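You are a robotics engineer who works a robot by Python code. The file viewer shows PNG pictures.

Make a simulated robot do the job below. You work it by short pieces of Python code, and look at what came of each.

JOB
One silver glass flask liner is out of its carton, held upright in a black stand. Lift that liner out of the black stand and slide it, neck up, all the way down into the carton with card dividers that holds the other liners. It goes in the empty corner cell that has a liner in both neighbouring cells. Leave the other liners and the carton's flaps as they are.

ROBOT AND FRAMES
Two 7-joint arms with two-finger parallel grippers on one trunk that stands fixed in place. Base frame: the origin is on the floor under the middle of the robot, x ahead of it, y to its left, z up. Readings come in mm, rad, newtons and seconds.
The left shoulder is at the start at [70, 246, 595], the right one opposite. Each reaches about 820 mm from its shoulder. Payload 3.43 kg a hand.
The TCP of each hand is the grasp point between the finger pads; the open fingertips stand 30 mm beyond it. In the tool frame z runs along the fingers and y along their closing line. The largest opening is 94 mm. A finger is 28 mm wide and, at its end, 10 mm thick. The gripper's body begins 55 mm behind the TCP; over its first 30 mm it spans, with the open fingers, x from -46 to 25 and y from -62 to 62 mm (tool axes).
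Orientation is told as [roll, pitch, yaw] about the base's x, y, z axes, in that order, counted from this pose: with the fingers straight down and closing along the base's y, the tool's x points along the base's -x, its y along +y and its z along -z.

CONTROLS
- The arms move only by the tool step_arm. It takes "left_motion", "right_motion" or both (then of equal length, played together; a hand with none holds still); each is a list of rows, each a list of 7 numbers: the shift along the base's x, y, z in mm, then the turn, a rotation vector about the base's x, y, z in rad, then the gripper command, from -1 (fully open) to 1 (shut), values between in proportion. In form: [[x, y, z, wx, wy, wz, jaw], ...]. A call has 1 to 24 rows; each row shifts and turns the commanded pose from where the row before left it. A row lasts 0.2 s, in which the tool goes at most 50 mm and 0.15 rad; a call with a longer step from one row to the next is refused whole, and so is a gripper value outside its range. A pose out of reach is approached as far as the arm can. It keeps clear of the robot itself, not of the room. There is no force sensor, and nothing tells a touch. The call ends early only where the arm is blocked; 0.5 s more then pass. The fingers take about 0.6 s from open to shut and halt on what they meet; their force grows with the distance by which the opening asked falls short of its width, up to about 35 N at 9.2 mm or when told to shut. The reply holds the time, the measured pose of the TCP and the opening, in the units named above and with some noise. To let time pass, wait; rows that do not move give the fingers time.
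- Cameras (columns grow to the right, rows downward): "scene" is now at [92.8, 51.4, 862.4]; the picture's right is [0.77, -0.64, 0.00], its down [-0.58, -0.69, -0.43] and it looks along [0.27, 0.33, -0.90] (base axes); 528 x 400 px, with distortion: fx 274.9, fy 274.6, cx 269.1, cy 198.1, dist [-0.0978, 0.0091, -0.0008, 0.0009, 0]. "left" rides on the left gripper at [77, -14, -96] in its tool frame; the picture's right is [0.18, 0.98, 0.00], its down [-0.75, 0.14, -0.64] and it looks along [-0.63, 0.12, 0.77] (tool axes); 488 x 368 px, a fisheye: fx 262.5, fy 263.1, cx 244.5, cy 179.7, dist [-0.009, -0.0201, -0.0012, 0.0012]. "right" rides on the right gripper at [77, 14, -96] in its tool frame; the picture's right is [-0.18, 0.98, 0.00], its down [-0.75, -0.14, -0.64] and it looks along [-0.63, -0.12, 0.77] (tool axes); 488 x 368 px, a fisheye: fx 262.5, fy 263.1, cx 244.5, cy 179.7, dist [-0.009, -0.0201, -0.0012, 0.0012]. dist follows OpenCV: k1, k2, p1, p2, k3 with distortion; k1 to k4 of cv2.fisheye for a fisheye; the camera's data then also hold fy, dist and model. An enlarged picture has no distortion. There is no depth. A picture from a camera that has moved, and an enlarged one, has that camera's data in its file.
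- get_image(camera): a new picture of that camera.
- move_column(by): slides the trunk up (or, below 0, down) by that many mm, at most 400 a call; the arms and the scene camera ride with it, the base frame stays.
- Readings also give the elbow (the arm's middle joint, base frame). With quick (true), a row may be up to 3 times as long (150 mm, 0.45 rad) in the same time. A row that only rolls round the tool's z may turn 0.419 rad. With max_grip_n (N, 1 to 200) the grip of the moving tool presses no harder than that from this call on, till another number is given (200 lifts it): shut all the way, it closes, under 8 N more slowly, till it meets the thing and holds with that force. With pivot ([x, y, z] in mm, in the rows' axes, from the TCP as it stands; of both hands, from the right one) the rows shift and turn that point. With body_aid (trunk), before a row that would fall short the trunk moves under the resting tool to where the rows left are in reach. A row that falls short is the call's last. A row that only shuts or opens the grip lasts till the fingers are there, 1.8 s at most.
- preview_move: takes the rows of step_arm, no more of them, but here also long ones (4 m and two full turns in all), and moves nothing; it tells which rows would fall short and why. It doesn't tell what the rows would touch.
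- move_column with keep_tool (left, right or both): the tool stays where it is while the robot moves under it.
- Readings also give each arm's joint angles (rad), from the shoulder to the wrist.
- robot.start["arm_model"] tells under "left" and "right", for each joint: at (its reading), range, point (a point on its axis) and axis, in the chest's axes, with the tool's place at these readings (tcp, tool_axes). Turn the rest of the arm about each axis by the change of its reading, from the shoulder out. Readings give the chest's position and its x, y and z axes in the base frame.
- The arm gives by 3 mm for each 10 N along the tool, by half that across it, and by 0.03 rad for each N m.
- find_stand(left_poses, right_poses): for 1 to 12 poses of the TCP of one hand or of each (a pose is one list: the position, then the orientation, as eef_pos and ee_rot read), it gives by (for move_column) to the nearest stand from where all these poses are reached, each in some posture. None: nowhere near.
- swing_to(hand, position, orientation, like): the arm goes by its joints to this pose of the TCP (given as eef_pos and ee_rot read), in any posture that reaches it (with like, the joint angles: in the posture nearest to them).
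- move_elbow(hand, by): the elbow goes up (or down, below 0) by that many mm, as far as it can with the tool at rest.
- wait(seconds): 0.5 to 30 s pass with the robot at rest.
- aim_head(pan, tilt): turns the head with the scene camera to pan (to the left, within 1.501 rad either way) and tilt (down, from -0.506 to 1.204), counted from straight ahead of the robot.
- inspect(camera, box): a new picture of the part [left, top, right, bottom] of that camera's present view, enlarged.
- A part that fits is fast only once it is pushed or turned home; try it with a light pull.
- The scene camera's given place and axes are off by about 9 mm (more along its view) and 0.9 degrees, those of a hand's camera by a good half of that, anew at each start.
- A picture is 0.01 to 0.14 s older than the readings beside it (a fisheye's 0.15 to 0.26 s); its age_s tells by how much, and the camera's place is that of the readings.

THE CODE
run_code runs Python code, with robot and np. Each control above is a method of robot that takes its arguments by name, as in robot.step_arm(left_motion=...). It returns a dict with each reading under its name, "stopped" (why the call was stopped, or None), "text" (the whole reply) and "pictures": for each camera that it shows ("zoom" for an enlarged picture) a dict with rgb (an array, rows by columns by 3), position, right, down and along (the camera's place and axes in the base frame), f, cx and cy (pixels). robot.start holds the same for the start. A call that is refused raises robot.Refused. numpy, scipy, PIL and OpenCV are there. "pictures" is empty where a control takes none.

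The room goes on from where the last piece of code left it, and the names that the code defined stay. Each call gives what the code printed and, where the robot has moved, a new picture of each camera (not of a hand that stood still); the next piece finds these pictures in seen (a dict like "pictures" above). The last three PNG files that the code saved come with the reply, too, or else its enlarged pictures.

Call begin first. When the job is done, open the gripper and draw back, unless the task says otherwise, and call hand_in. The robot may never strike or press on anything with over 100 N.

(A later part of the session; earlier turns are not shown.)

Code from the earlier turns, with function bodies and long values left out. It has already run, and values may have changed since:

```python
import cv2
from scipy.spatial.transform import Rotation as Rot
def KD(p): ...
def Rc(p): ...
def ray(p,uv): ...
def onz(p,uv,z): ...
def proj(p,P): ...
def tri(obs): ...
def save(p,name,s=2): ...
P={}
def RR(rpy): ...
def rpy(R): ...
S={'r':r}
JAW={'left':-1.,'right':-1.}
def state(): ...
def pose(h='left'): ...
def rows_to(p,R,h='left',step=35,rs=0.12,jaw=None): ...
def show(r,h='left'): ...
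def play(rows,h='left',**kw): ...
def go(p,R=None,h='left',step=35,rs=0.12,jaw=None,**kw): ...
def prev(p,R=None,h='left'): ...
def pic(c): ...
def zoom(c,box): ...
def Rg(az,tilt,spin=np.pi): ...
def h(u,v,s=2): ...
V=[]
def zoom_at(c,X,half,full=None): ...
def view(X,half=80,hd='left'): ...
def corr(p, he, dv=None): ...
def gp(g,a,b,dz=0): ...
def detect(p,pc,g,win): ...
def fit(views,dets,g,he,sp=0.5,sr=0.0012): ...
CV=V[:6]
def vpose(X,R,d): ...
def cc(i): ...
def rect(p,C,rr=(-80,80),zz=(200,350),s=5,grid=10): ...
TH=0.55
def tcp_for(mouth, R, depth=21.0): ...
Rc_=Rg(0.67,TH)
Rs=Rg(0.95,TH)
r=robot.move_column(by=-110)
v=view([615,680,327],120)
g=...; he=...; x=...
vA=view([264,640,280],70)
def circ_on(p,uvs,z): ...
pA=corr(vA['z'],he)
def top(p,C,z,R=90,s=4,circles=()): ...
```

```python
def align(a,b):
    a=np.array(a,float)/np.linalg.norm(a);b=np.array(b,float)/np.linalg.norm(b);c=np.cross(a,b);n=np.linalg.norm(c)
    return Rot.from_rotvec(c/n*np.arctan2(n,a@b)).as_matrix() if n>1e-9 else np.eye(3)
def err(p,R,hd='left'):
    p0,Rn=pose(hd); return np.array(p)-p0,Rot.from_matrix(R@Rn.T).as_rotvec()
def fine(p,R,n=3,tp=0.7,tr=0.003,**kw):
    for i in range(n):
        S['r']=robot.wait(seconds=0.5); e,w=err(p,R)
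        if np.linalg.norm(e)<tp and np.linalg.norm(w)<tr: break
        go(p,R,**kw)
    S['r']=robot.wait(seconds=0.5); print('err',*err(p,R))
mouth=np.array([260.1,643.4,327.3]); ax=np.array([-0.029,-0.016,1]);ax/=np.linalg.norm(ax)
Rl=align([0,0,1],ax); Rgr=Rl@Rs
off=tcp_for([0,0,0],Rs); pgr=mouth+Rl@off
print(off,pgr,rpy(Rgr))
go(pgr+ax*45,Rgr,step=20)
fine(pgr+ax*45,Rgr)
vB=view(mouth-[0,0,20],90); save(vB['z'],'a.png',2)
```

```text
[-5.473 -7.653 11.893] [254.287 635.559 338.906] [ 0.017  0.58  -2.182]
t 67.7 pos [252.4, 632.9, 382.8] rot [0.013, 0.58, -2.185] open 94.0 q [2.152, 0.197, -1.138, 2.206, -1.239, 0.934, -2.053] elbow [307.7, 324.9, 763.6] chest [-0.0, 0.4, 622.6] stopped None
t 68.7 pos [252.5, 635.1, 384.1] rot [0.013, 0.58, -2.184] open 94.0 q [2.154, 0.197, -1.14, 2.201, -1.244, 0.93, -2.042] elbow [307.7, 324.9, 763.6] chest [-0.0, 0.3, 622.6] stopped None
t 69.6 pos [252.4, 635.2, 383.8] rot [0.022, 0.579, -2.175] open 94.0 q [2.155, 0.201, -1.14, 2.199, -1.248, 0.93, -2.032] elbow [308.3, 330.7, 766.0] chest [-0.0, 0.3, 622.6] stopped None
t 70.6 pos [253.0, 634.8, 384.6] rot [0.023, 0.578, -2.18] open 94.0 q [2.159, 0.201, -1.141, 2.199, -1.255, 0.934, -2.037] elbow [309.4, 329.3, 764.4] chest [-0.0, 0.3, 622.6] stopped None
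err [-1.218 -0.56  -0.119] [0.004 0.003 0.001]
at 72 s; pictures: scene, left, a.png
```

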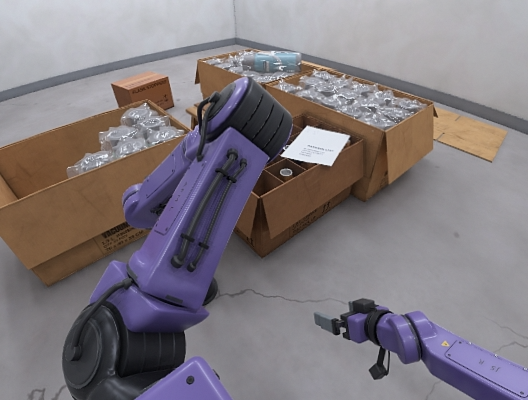

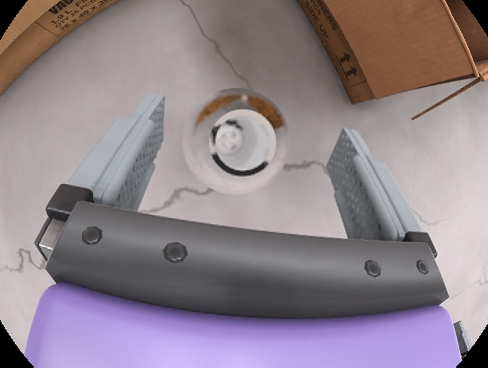

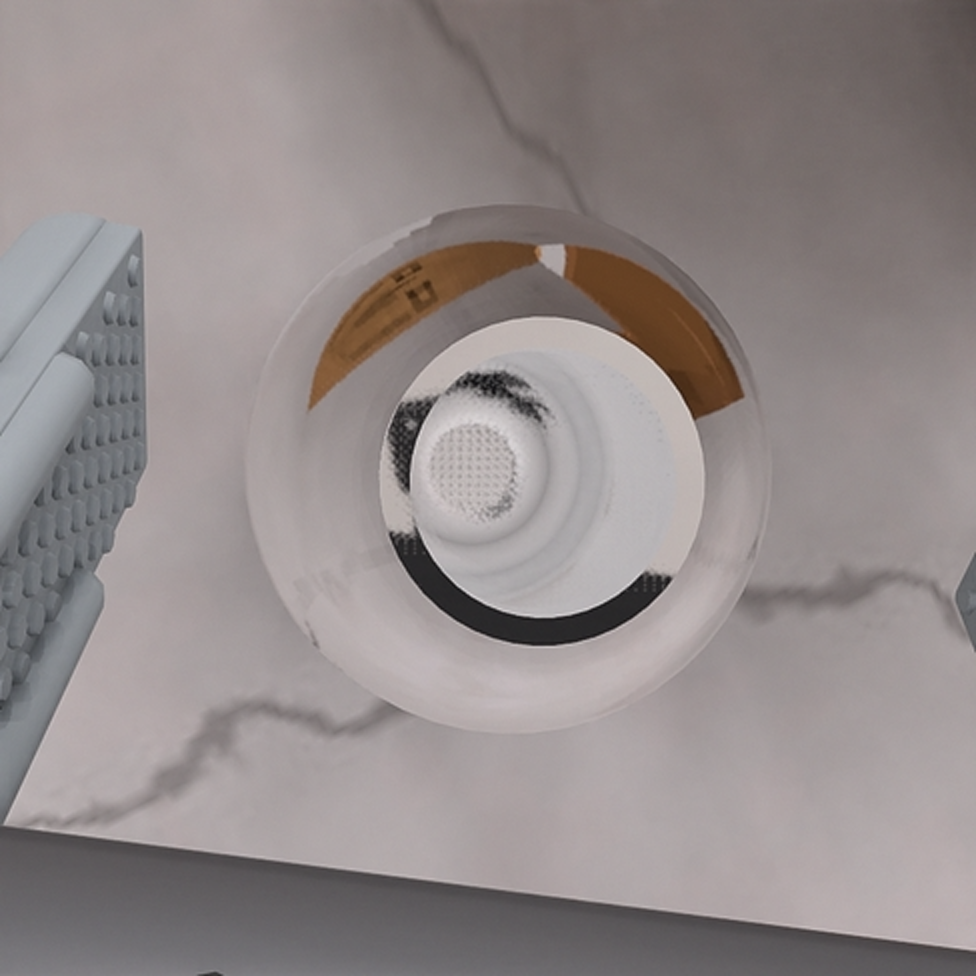

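```python
pB=corr(vB['z'],he);print(pB['position'])
print('mouth',circ_on(pB,[h(380,481),h(705,482),h(542,317),h(543,646)],327.3))
print('body',circ_on(pB,[h(246,468),h(772,468),h(508,204),h(508,734)],250))
print('inner',onz(pB,h(473,470),25))
go(pgr,Rgr,step=10)
fine(pgr,Rgr,n=1,tp=1.0,tr=0.005)
vC=view(mouth-[0,0,10],110); save(vC['z'],'a.png',2)
P['rg']=zoom_at('right',[262,642,315],42); save(rect(P['rg'],[260,643.4],zz=(240,400),s=5),'b.png',1)
```

```text
[242.769 649.791 497.907]
mouth (array([259.895, 642.785]), np.float64(22.078483278150287))
body (array([263.105, 643.601]), np.float64(51.50462340408264))
inner [268.468 647.021  25.   ]
t 72.9 pos [255.3, 633.7, 336.4] rot [0.012, 0.586, -2.187] open 94.0 q [2.026, 0.262, -1.031, 2.154, -1.072, 0.965, -2.15] elbow [323.6, 345.1, 729.6] chest [-0.0, 0.4, 622.6] stopped None
t 74.0 pos [255.0, 636.0, 339.3] rot [0.01, 0.579, -2.187] open 94.0 q [2.037, 0.265, -1.042, 2.145, -1.101, 0.956, -2.129] elbow [319.7, 348.8, 733.3] chest [-0.0, 0.4, 622.6] stopped None
err [-0.513 -0.541 -0.494] [-0.003 -0.005  0.001]
right dir [0.976 0.219]
at 75 s; pictures: scene, left, a.png, b.png
```

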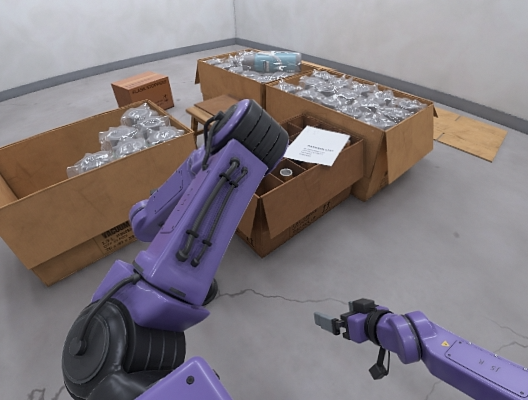

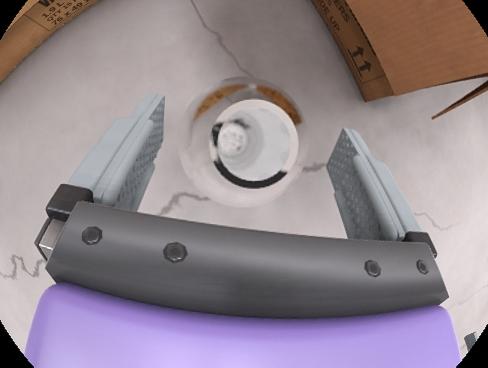

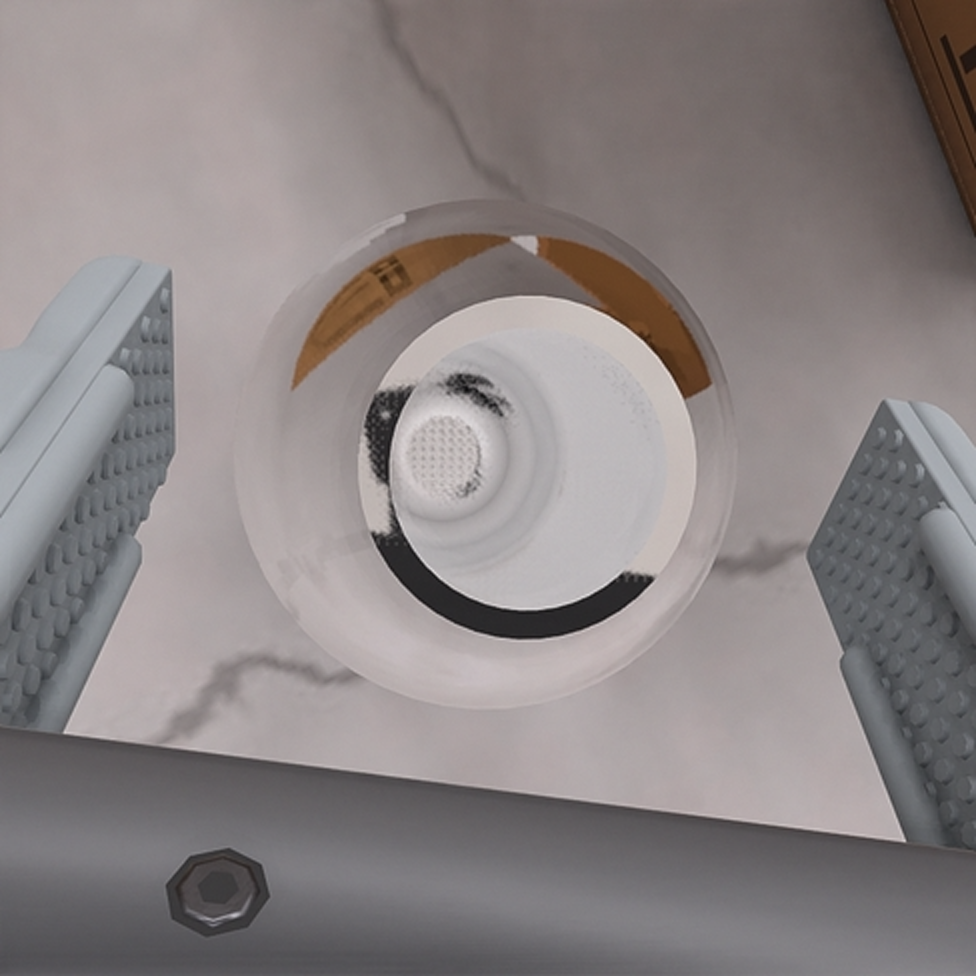

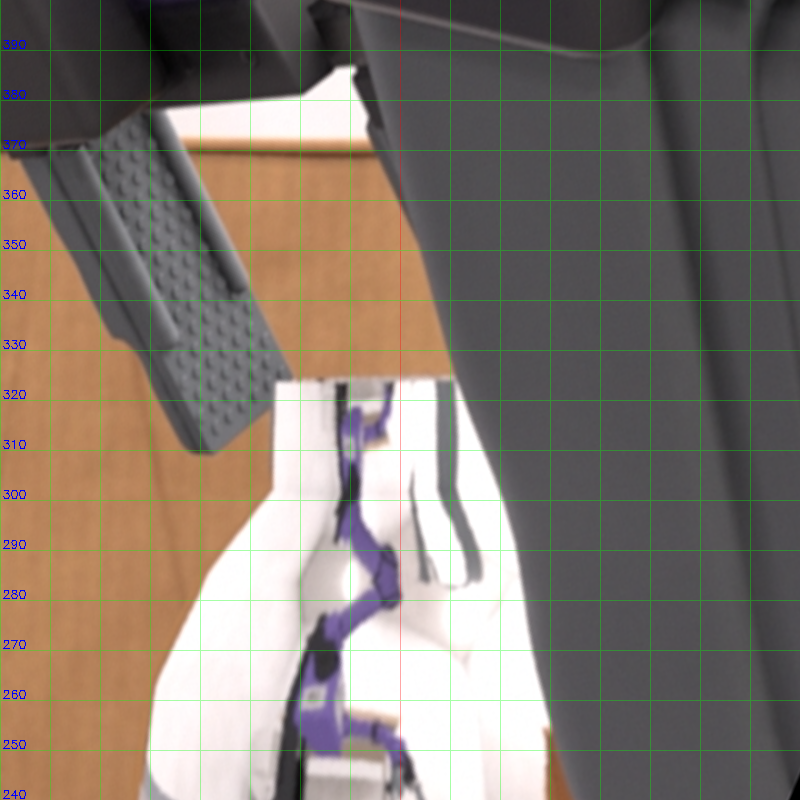

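```python
def jw(mm): return 1-2*mm/94.
def grip(mm=None,j=None,n=4,hd='left',**kw):
    j=jw(mm) if j is None else j
    return play([[0,0,0,0,0,0,float(j)]]*n,hd,**kw)
grip(56,max_grip_n=22)
S['r']=robot.wait(seconds=0.5);show(S['r'])
P['rg']=zoom_at('right',[262,642,315],36); save(rect(P['rg'],[260,643.4],zz=(270,380),s=6),'b.png',1)
p0,Rn=pose()
def rc(p,X,C):
    C=np.array(C[:2],float); o=np.array(p['position']); d=C-o[:2]; L=np.linalg.norm(d); d/=L; e=np.array([d[1],-d[0]])
    v=np.array(X)-o; Y=o+v*L/(v[:2]@d); return round((Y[:2]-C)@e,1),round(Y[2],1)
print([rc(P['rg'],p0+Rn@[sx,sy,30],[260,643.4]) for sx in(-12,12) for sy in(-28,28)],rc(P['rg'],mouth,[260,643.4]))
```

```text
t 77.3 pos [254.5, 635.8, 339.3] rot [0.01, 0.579, -2.187] open 56.5 q [2.037, 0.265, -1.044, 2.147, -1.103, 0.956, -2.129] elbow [319.7, 348.8, 733.3] chest [-0.0, 0.3, 622.6] stopped None
t 77.8 pos [253.3, 636.0, 339.2] rot [0.01, 0.579, -2.187] open 56.5 q [2.037, 0.265, -1.044, 2.147, -1.103, 0.956, -2.129] elbow [319.7, 348.8, 733.3] chest [-0.0, 0.3, 622.6] stopped None
right dir [0.976 0.219]
[(np.float64(-21.2), np.float64(307.9)), (np.float64(16.0), np.float64(307.0)), (np.float64(-6.6), np.float64(320.8)), (np.float64(30.8), np.float64(320.8))] (np.float64(0.1), np.float64(327.3))
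at 78 s; pictures: scene, left, b.png
```

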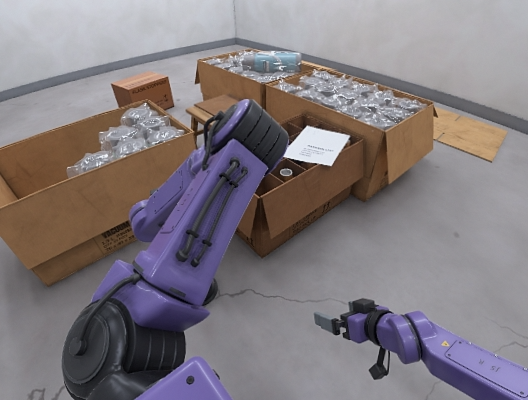

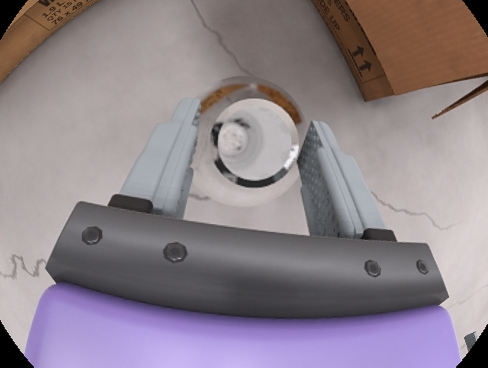

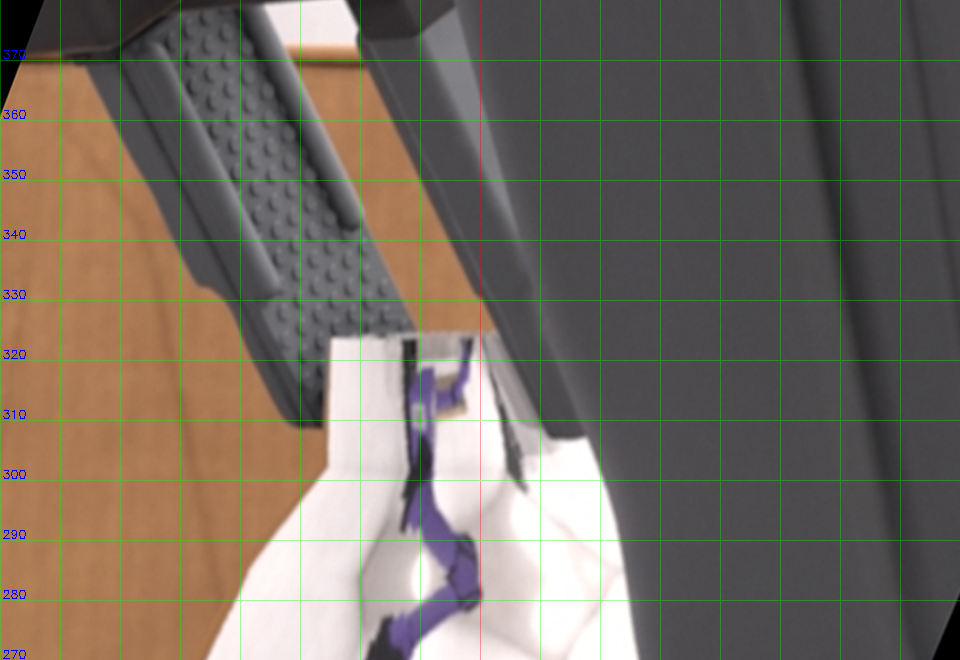

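```python
play([[0,0,-2,0,0,0,JAW['left']]]*2+[[0,0,0,0,0,0,JAW['left']]])
S['r']=robot.wait(seconds=0.5);show(S['r'])
P['rg']=zoom_at('right',[262,642,315],36); save(rect(P['rg'],[260,643.4],zz=(270,380),s=6),'b.png',1)
```

```text
t 78.5 pos [254.2, 637.0, 337.0] rot [0.01, 0.579, -2.187] open 56.5 q [2.028, 0.271, -1.037, 2.142, -1.096, 0.956, -2.133] elbow [321.8, 351.5, 731.3] chest [-0.0, 0.3, 622.6] stopped None
t 79.0 pos [254.0, 636.9, 337.0] rot [0.01, 0.579, -2.187] open 56.5 q [2.028, 0.271, -1.037, 2.142, -1.094, 0.956, -2.133] elbow [321.8, 351.5, 731.3] chest [-0.0, 0.3, 622.6] stopped None
right dir [0.976 0.219]
at 79 s; pictures: scene, b.png
```

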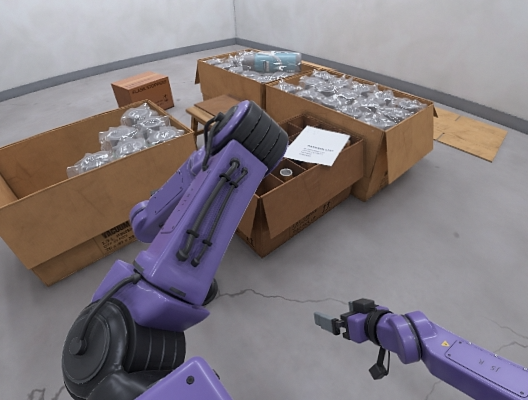

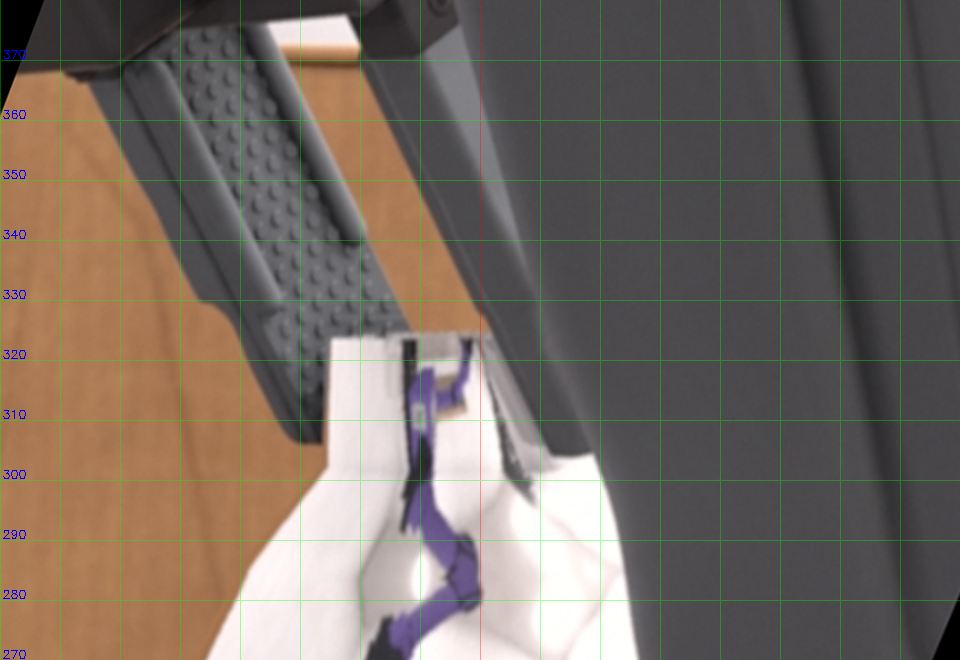

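```python
grip(48,max_grip_n=22,n=3)
grip(j=1,max_grip_n=22,n=6)
vD=view(mouth-[0,0,10],110); save(vD['z'],'a.png',2); show(S['r'])
```

```text
t 80.4 pos [254.2, 637.1, 337.2] rot [0.012, 0.575, -2.189] open 48.4 q [2.03, 0.271, -1.037, 2.14, -1.098, 0.955, -2.129] elbow [321.8, 351.5, 731.3] chest [-0.0, 0.3, 622.6] stopped None
t 82.0 pos [254.2, 637.2, 337.2] rot [0.01, 0.575, -2.189] open 44.2 q [2.028, 0.271, -1.037, 2.14, -1.096, 0.955, -2.129] elbow [321.8, 351.5, 731.3] chest [-0.0, 0.3, 622.6] stopped None
t 82.5 pos [254.2, 637.2, 337.2] rot [0.01, 0.575, -2.189] open 44.2 q [2.028, 0.271, -1.037, 2.14, -1.096, 0.955, -2.129] elbow [321.8, 351.5, 731.3] chest [-0.0, 0.3, 622.6] stopped None
at 83 s; pictures: scene, left, a.png
```

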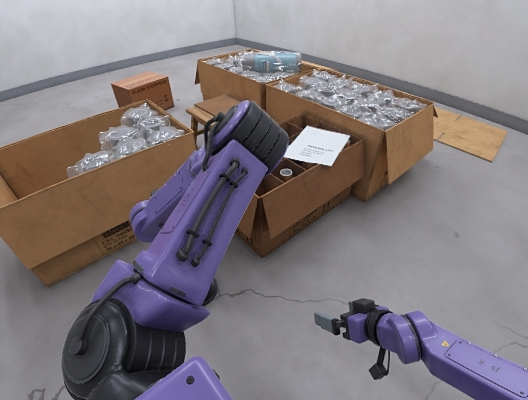

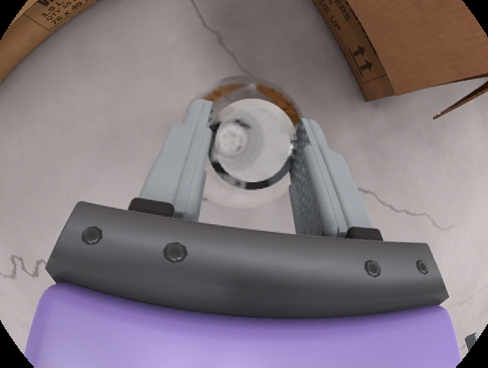

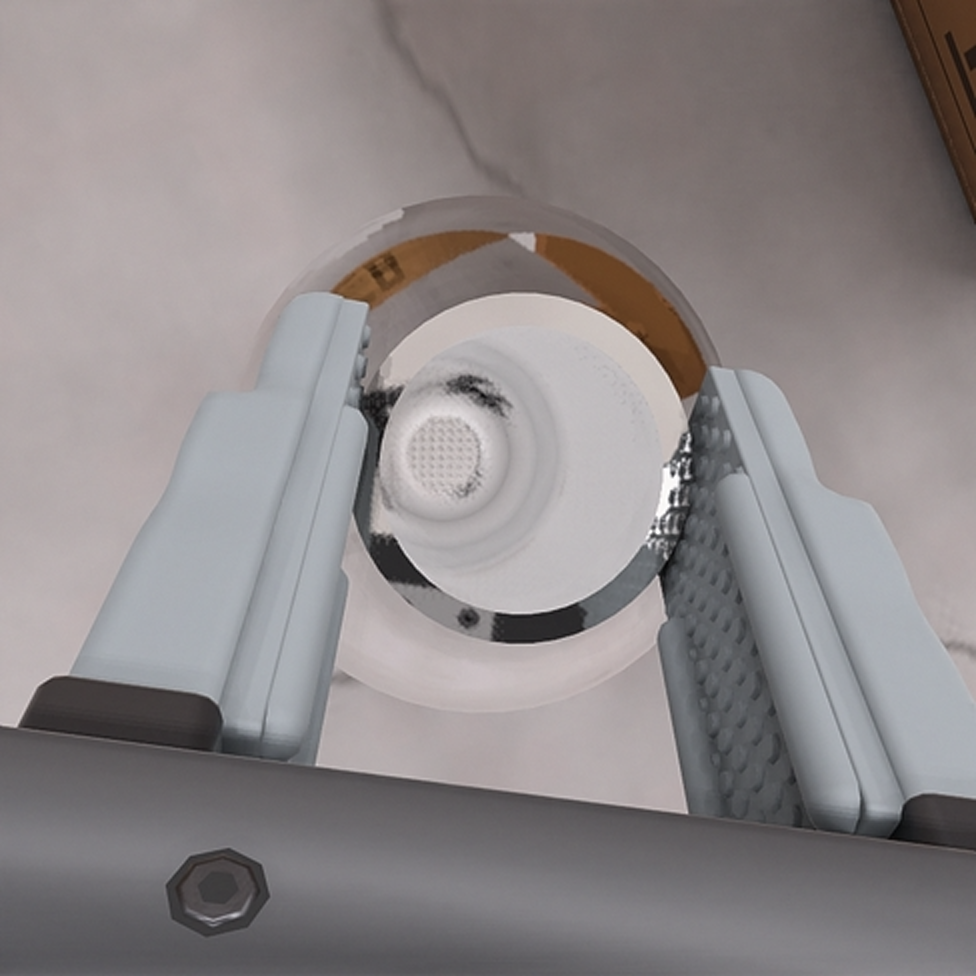

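```python
BOX=[160,60,330,230]
def inhand(): return zoom('left',BOX)
H0=inhand(); pose_g=pose()
pD=corr(vD['z'],he)
c,rad=circ_on(pD,[h(352,470),h(694,468),h(523,292),h(523,644)],327.3); print(c,rad); bi=onz(pD,h(444,457),25); print(bi)
p0,Rn=pose_g
m_w=np.r_[c,325.5]; a_w=(np.r_[c,327.3]-bi); a_w/=np.linalg.norm(a_w)
m_t=Rn.T@(m_w-p0); a_t=Rn.T@a_w; print(m_t,a_t,a_w)
Rv=align(a_w,[0,0,1])@Rn
pt=np.array([269.3,648.2,325.5+12])-Rv@m_t
go(pt,Rv,step=4,rs=0.01)
S['r']=robot.wait(seconds=1); show(S['r']); print(err(pt,Rv))
H1=inhand(); save(np.hstack([H0['rgb'],H1['rgb']]),'a.png',1.5)
P['rg']=zoom_at('right',[268,648,180],100); save(rect(P['rg'],[269,648],(-110,110),(-40,400),s=2.2,grid=20),'b.png',1)
```

```text
[260.002 644.235] 22.095953999335975
[269.793 648.021  25.   ]
[ 1.27   0.504 14.771] [ 0.519 -0.011 -0.855] [-0.032 -0.013  0.999]
t 83.9 pos [263.1, 641.5, 349.4] rot [-0.004, 0.553, -2.195] open 44.2 q [2.063, 0.239, -1.059, 2.121, -1.175, 0.89, -2.026] elbow [316.4, 339.2, 740.6] chest [0.1, 0.6, 622.5] stopped None
t 84.9 pos [262.9, 641.4, 349.2] rot [-0.004, 0.553, -2.195] open 44.2 q [2.063, 0.241, -1.059, 2.121, -1.175, 0.89, -2.028] elbow [316.4, 339.2, 740.6] chest [0.1, 0.6, 622.5] stopped None
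(array([ 0.981, -0.086,  0.269]), array([-0.002,  0.01 , -0.002]))
right dir [0.979 0.203]
at 85 s; pictures: scene, left, a.png, b.png
```

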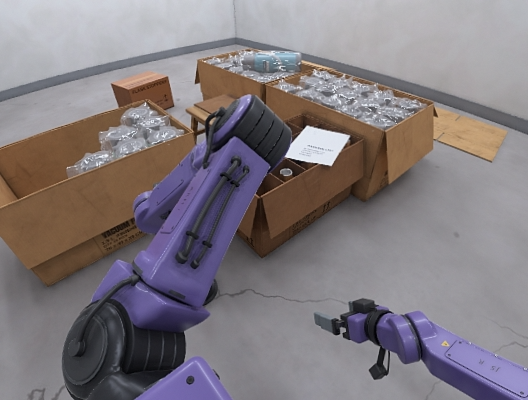

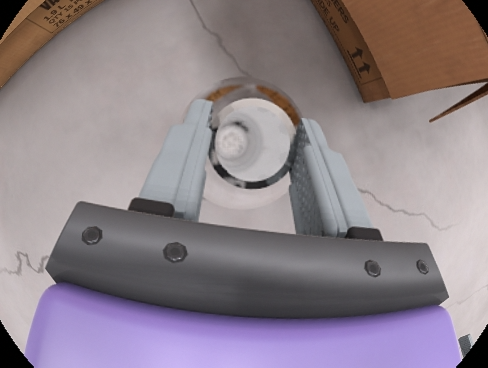

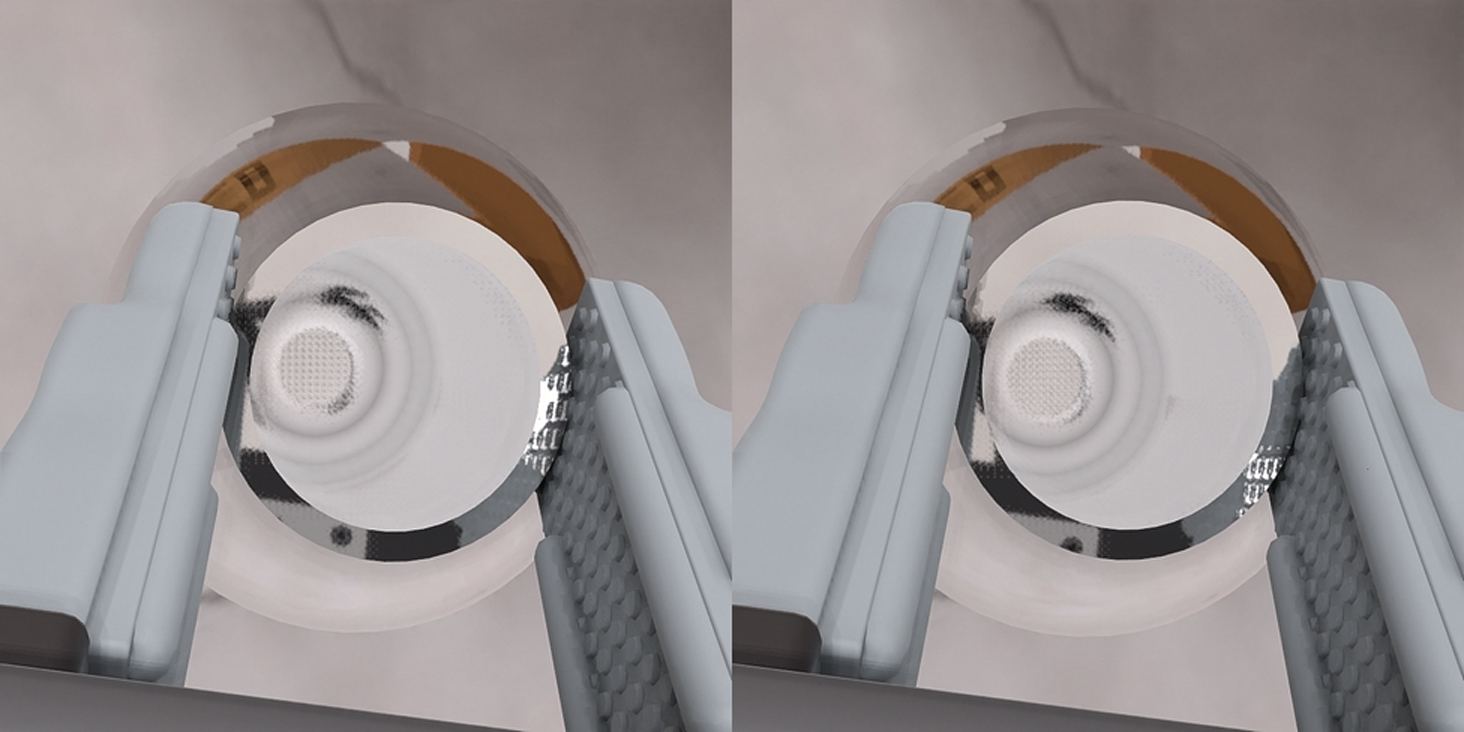

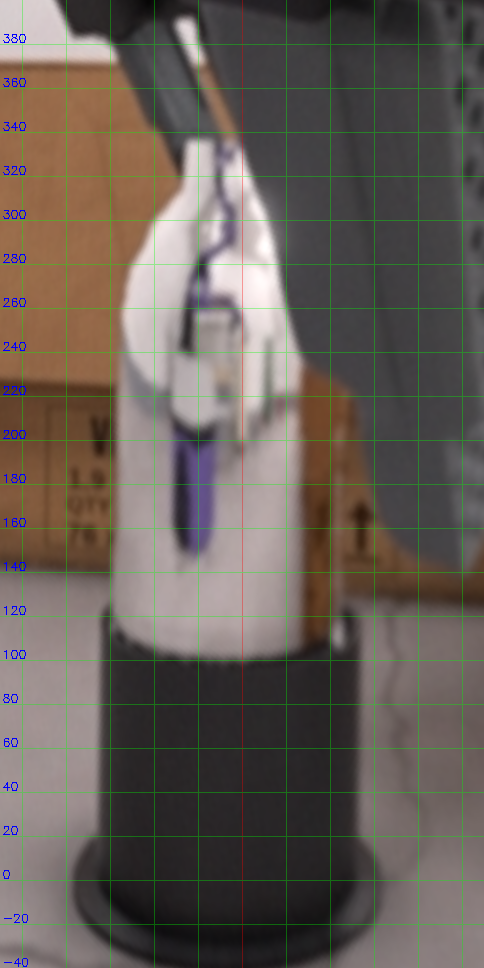

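```python
def col(by,**kw):
    r=robot.move_column(by=float(by),**kw);S['r']=r;show(r); return r
col(60)
H2=inhand()
a=rect(zoom_at('right',[268,648,200],110),[269,648],(-110,110),(-40,540),s=1.6,grid=20)
col(120)
H3=inhand()
b=rect(zoom_at('right',[268,648,250],120),[269,648],(-110,110),(-40,540),s=1.6,grid=20)
save(np.hstack([H2['rgb'],H3['rgb']]),'a.png',1.5);save(np.hstack([a,b]),'b.png',1)
```

```text
t 86.3 pos [263.4, 641.4, 409.1] rot [-0.007, 0.551, -2.195] open 44.2 q [2.086, 0.243, -1.065, 2.121, -1.19, 0.873, -2.021] elbow [315.6, 342.2, 800.9] chest [0.6, -0.3, 679.0] stopped None
right dir [0.979 0.202]
t 88.4 pos [264.5, 641.8, 529.0] rot [-0.007, 0.551, -2.195] open 44.2 q [2.079, 0.244, -1.061, 2.119, -1.183, 0.874, -2.025] elbow [316.1, 339.3, 921.5] chest [-0.4, 1.6, 800.3] stopped None
right dir [0.979 0.203]
at 88 s; pictures: scene, right, left, a.png, b.png
```

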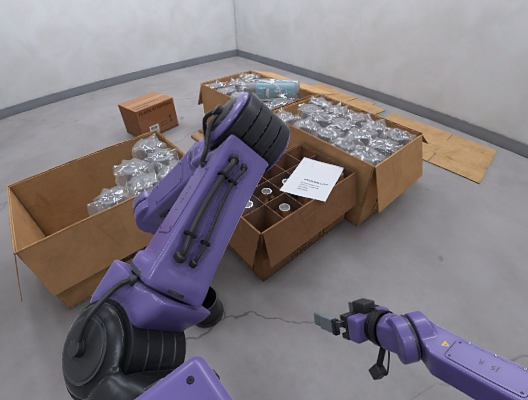

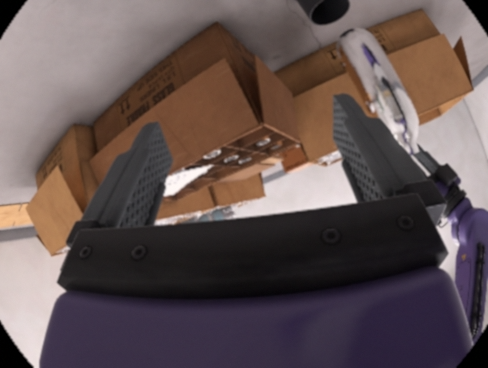

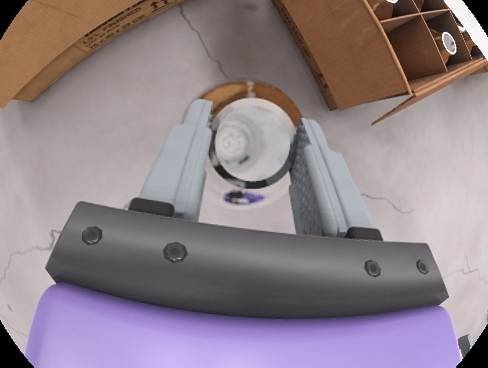

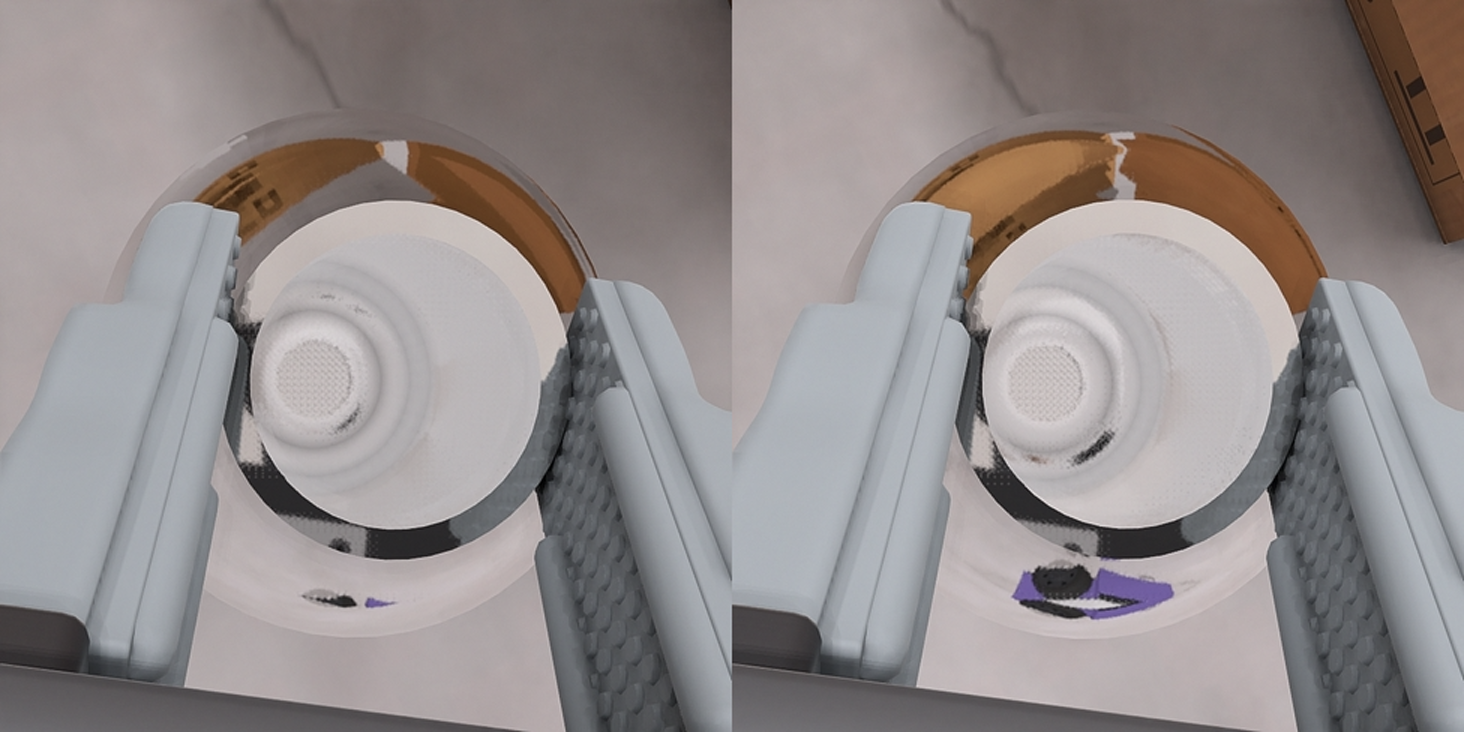

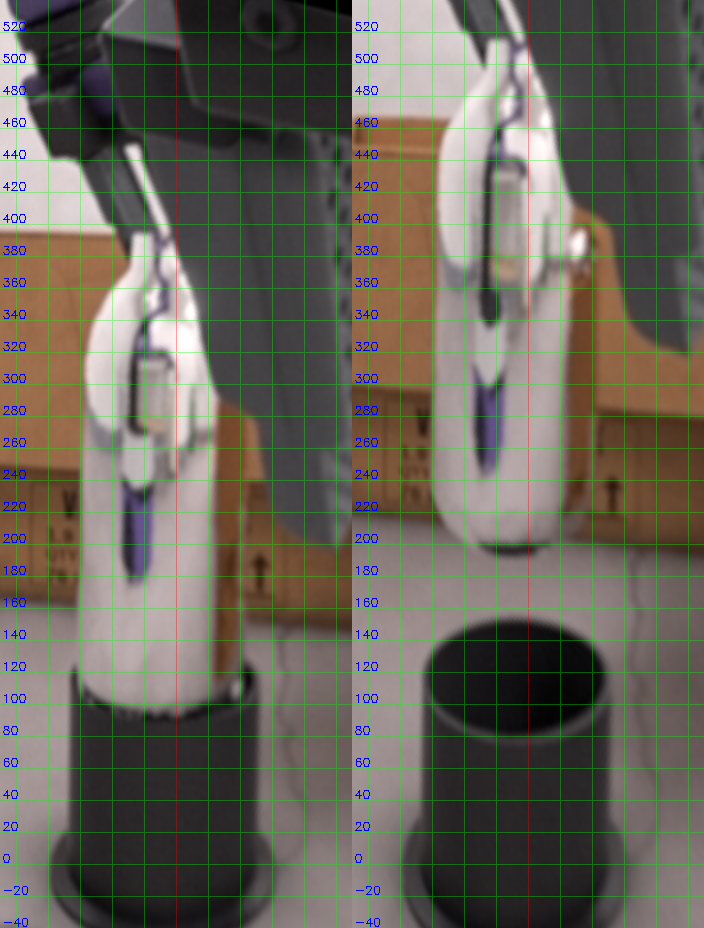

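```python
from scipy.ndimage import gaussian_filter
def disc(p,c0=(209,255)):
    gr=p['rgb'].astype(float).mean(2); hp=np.minimum(np.abs(gr-gaussian_filter(gr,1.0)),3.0)
    yy,xx=np.mgrid[-32:33,-32:33]; rr=np.hypot(xx,yy); k=(rr<25)/np.sum(rr<25)-((rr>26)&(rr<32))/np.sum((rr>26)&(rr<32))
    s=cv2.filter2D(hp,-1,k); s=gaussian_filter(s,1.5)
    x0,y0=int(c0[0]),int(c0[1]); w=s[y0-30:y0+31,x0-20:x0+21]; j,i=np.unravel_index(np.argmax(w),w.shape); Y,X=y0-30+j,x0-20+i
    fx=0.5*(s[Y,X-1]-s[Y,X+1])/(s[Y,X-1]-2*s[Y,X]+s[Y,X+1]); fy=0.5*(s[Y-1,X]-s[Y+1,X])/(s[Y-1,X]-2*s[Y,X]+s[Y+1,X])
    return np.array([X+fx,Y+fy])
for H in (H0,H1,H2,H3): print(disc(H))
for i in range(3):
    S['r']=robot.wait(seconds=2); H4=inhand(); print(disc(H4),S['r']['left_opening'])
save(H4,'a.png',2)
print({a:b for a,b in H4.items() if a!='rgb'})
```

```text
[216.908 254.429]
[217.084 261.261]
[224.66  271.086]
[211.438 255.317]
[211.473 256.433] 44.2
[210.793 255.947] 44.2
[211.68  255.188] 44.2
{'position': array([262.3, 662.1, 651.8]), 'right': array([ 0.891, -0.445,  0.092]), 'down': array([-0.454, -0.878,  0.153]), 'along': array([ 0.013, -0.178, -0.984]), 'f': 669.6, 'cx': 242.3, 'cy': 347.9, 'age_s': 0.249}
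at 94 s; pictures: scene, a.png
```

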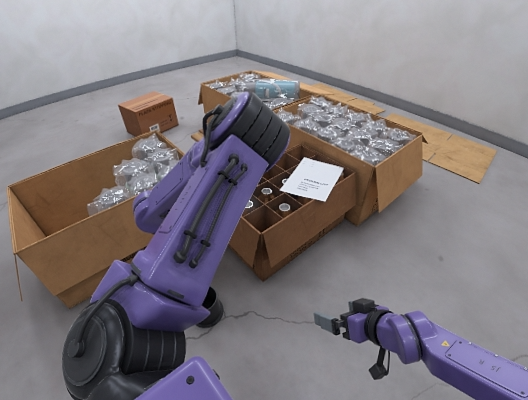

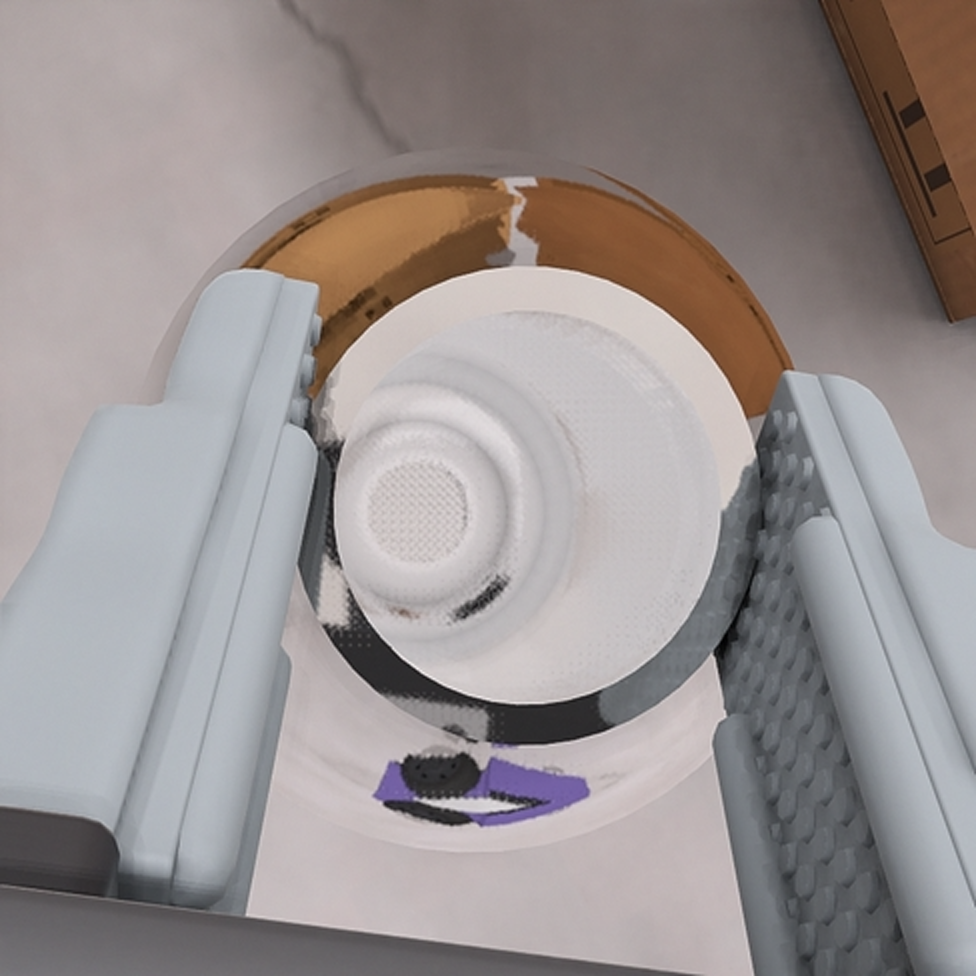

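```python
def liner_in_hand(H,mouth_px,disc_px):
    p0,Rn=pose(); pc=corr(H,he); zm=p0[2]-9.9
    c,rad=circ_on(pc,mouth_px,zm); bi=onz(pc,disc_px,zm-302)
    a=np.r_[c,zm]-bi; a/=np.linalg.norm(a); mw=np.r_[c,zm]-a*2
    print('mouth',mw,rad,'axis',a,'foot',mw-a*320)
    return Rn.T@(mw-p0),Rn.T@a
MP=[h(297,508),h(762,505),h(531,266),h(528,745)]
m_t,a_t=liner_in_hand(H4,MP,h(418,513)); print(m_t,a_t)
pc=corr(H4,he); print('body',circ_on(pc,[h(478,147),h(480,852),h(200,283),h(793,368),h(290,795),h(700,765)],pose()[0][2]-9.9-72))
P['rg']=zoom_at('right',[268,648,300],130)
save(rect(P['rg'],[269,648],(-110,110),(-10,540),s=2.2,grid=20),'b.png',1)
```

```text
mouth [270.132 648.879 517.2  ] 21.89212398006853 axis [0.008 0.018 1.   ] foot [267.562 643.22  197.261]
[ 1.806  0.746 15.072] [ 0.54  -0.01  -0.842]
body (array([270.444, 647.089]), np.float64(50.73985450906259))
right dir [0.979 0.203]
at 94 s; pictures: b.png
```

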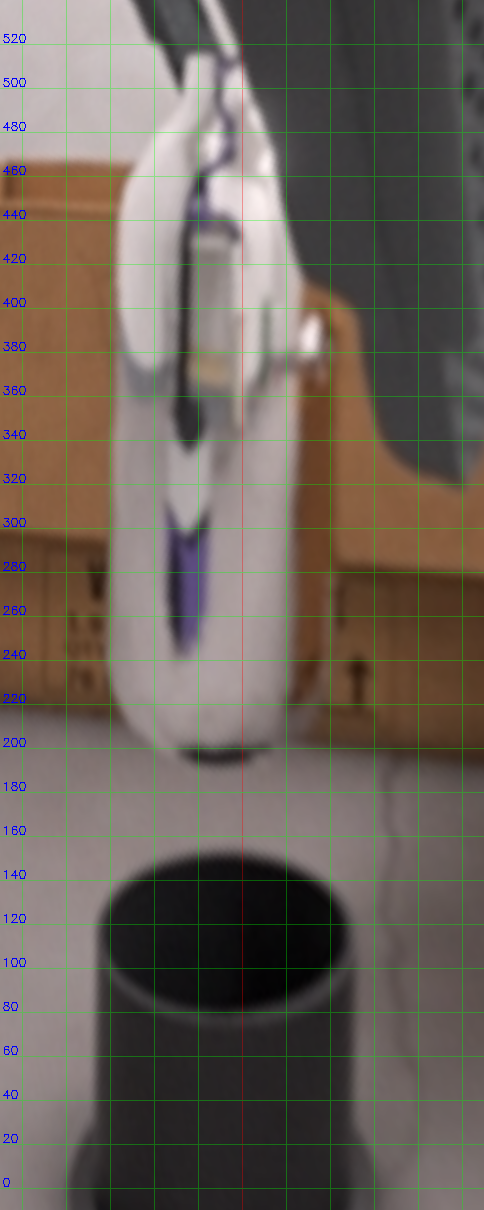

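```python
def upright(az,mouth_w):
    R=Rg(az,TH); R=align(R@a_t,[0,0,1])@R
    return np.array(mouth_w,float)-R@m_t,R
col(112)
p,R=upright(0.95,[270,649,702]); prev(p,R)
go(p,R,step=10,rs=0.01)
S['r']=robot.wait(seconds=1); H5=inhand(); save(H5,'a.png',2); show(S['r']); print(err(p,R))
p2,R2=upright(0.67,[603.5,667.8,702]); prev(p2,R2)
```

```text
t 96.5 pos [264.7, 641.6, 640.8] rot [-0.007, 0.551, -2.195] open 44.2 q [2.08, 0.244, -1.061, 2.121, -1.182, 0.876, -2.026] elbow [318.6, 341.2, 1033.4] chest [-0.8, -0.1, 911.1] stopped None
every row is in reach
t 98.5 pos [262.7, 642.8, 712.7] rot [-0.012, 0.568, -2.201] open 44.2 q [2.239, 0.12, -1.211, 2.192, -1.422, 0.867, -1.871] elbow [299.8, 309.9, 1079.4] chest [-0.7, 0.0, 911.2] stopped None
t 99.5 pos [262.6, 642.9, 712.7] rot [-0.012, 0.569, -2.198] open 44.2 q [2.239, 0.122, -1.211, 2.19, -1.422, 0.867, -1.871] elbow [299.8, 309.9, 1079.4] chest [-0.8, 0.0, 911.2] stopped None
(array([ 1.271, -1.386,  1.02 ]), array([ 0.001, -0.001,  0.   ]))
every row is in reach
at 100 s; pictures: scene, right, left, a.png
```

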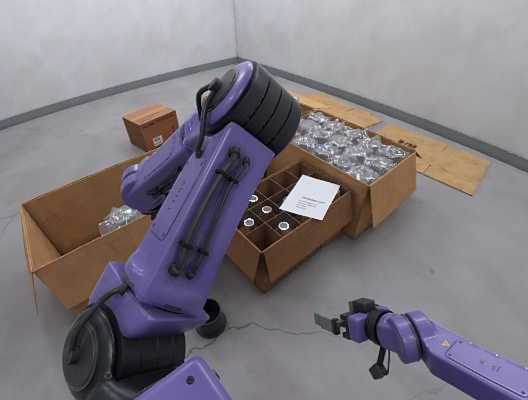

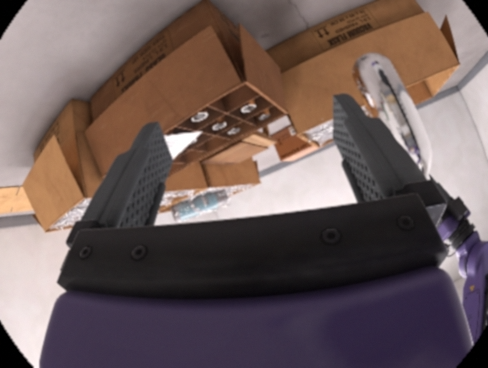

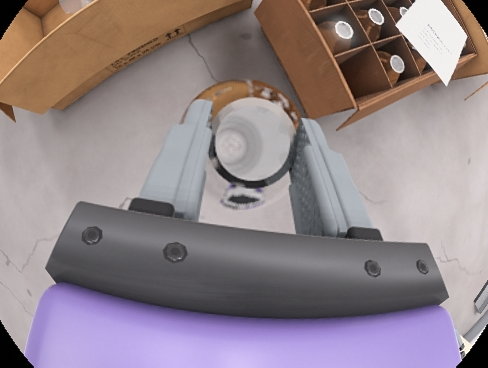

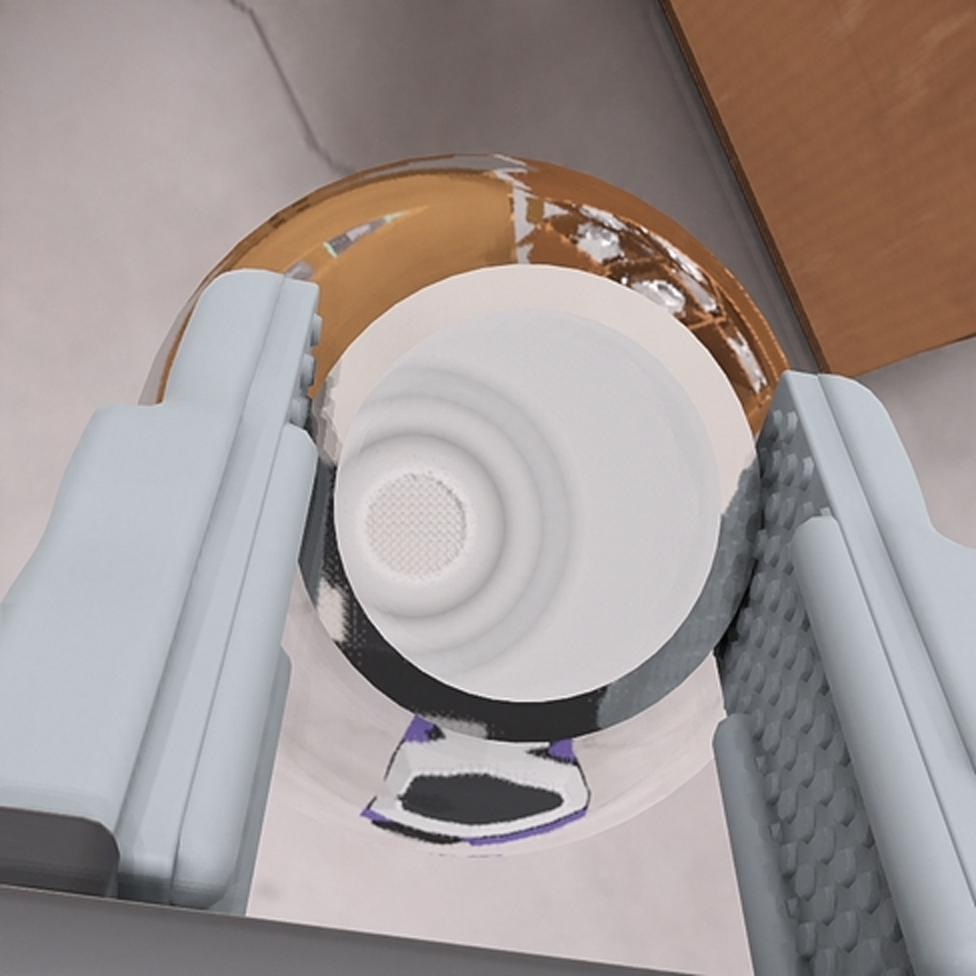

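```python
MP=[h(297,506),h(762,503),h(531,264),h(528,742)]
m5,a5=liner_in_hand(H5,MP,h(416,524)); print(m5,a5)
p0,Rn=pose(); d=p2-p0; w=Rot.from_matrix(R2@Rn.T).as_rotvec()
wt=np.minimum(np.minimum(np.arange(1,25),np.arange(24,0,-1)),5).astype(float); wt/=wt.sum()
play([[*map(float,d*k),*map(float,w*k),1.0] for k in wt])
S['r']=robot.wait(seconds=2); H6=inhand(); save(H6,'a.png',2); show(S['r']); print(err(p2,R2))
```

```text
mouth [267.82  649.686 700.8  ] 21.87644205020516 axis [0.01 0.01 1.  ] foot [264.646 646.58  380.831]
[ 0.798  0.419 14.632] [ 0.55  -0.008 -0.835]
t 105.7 pos [595.9, 662.0, 716.5] rot [-0.009, 0.567, -2.471] open 44.2 q [1.796, 0.166, -1.112, 1.061, -1.941, 0.894, -0.843] elbow [347.4, 320.2, 962.6] chest [0.2, 2.4, 914.3] stopped None
t 107.7 pos [595.9, 661.9, 716.7] rot [-0.009, 0.567, -2.471] open 44.2 q [1.798, 0.166, -1.114, 1.061, -1.941, 0.894, -0.843] elbow [346.2, 317.0, 966.7] chest [0.2, 2.4, 914.3] stopped None
(array([-0.359,  0.399, -2.98 ]), array([ 0.004, -0.001, -0.005]))
at 108 s; pictures: scene, left, a.png
```

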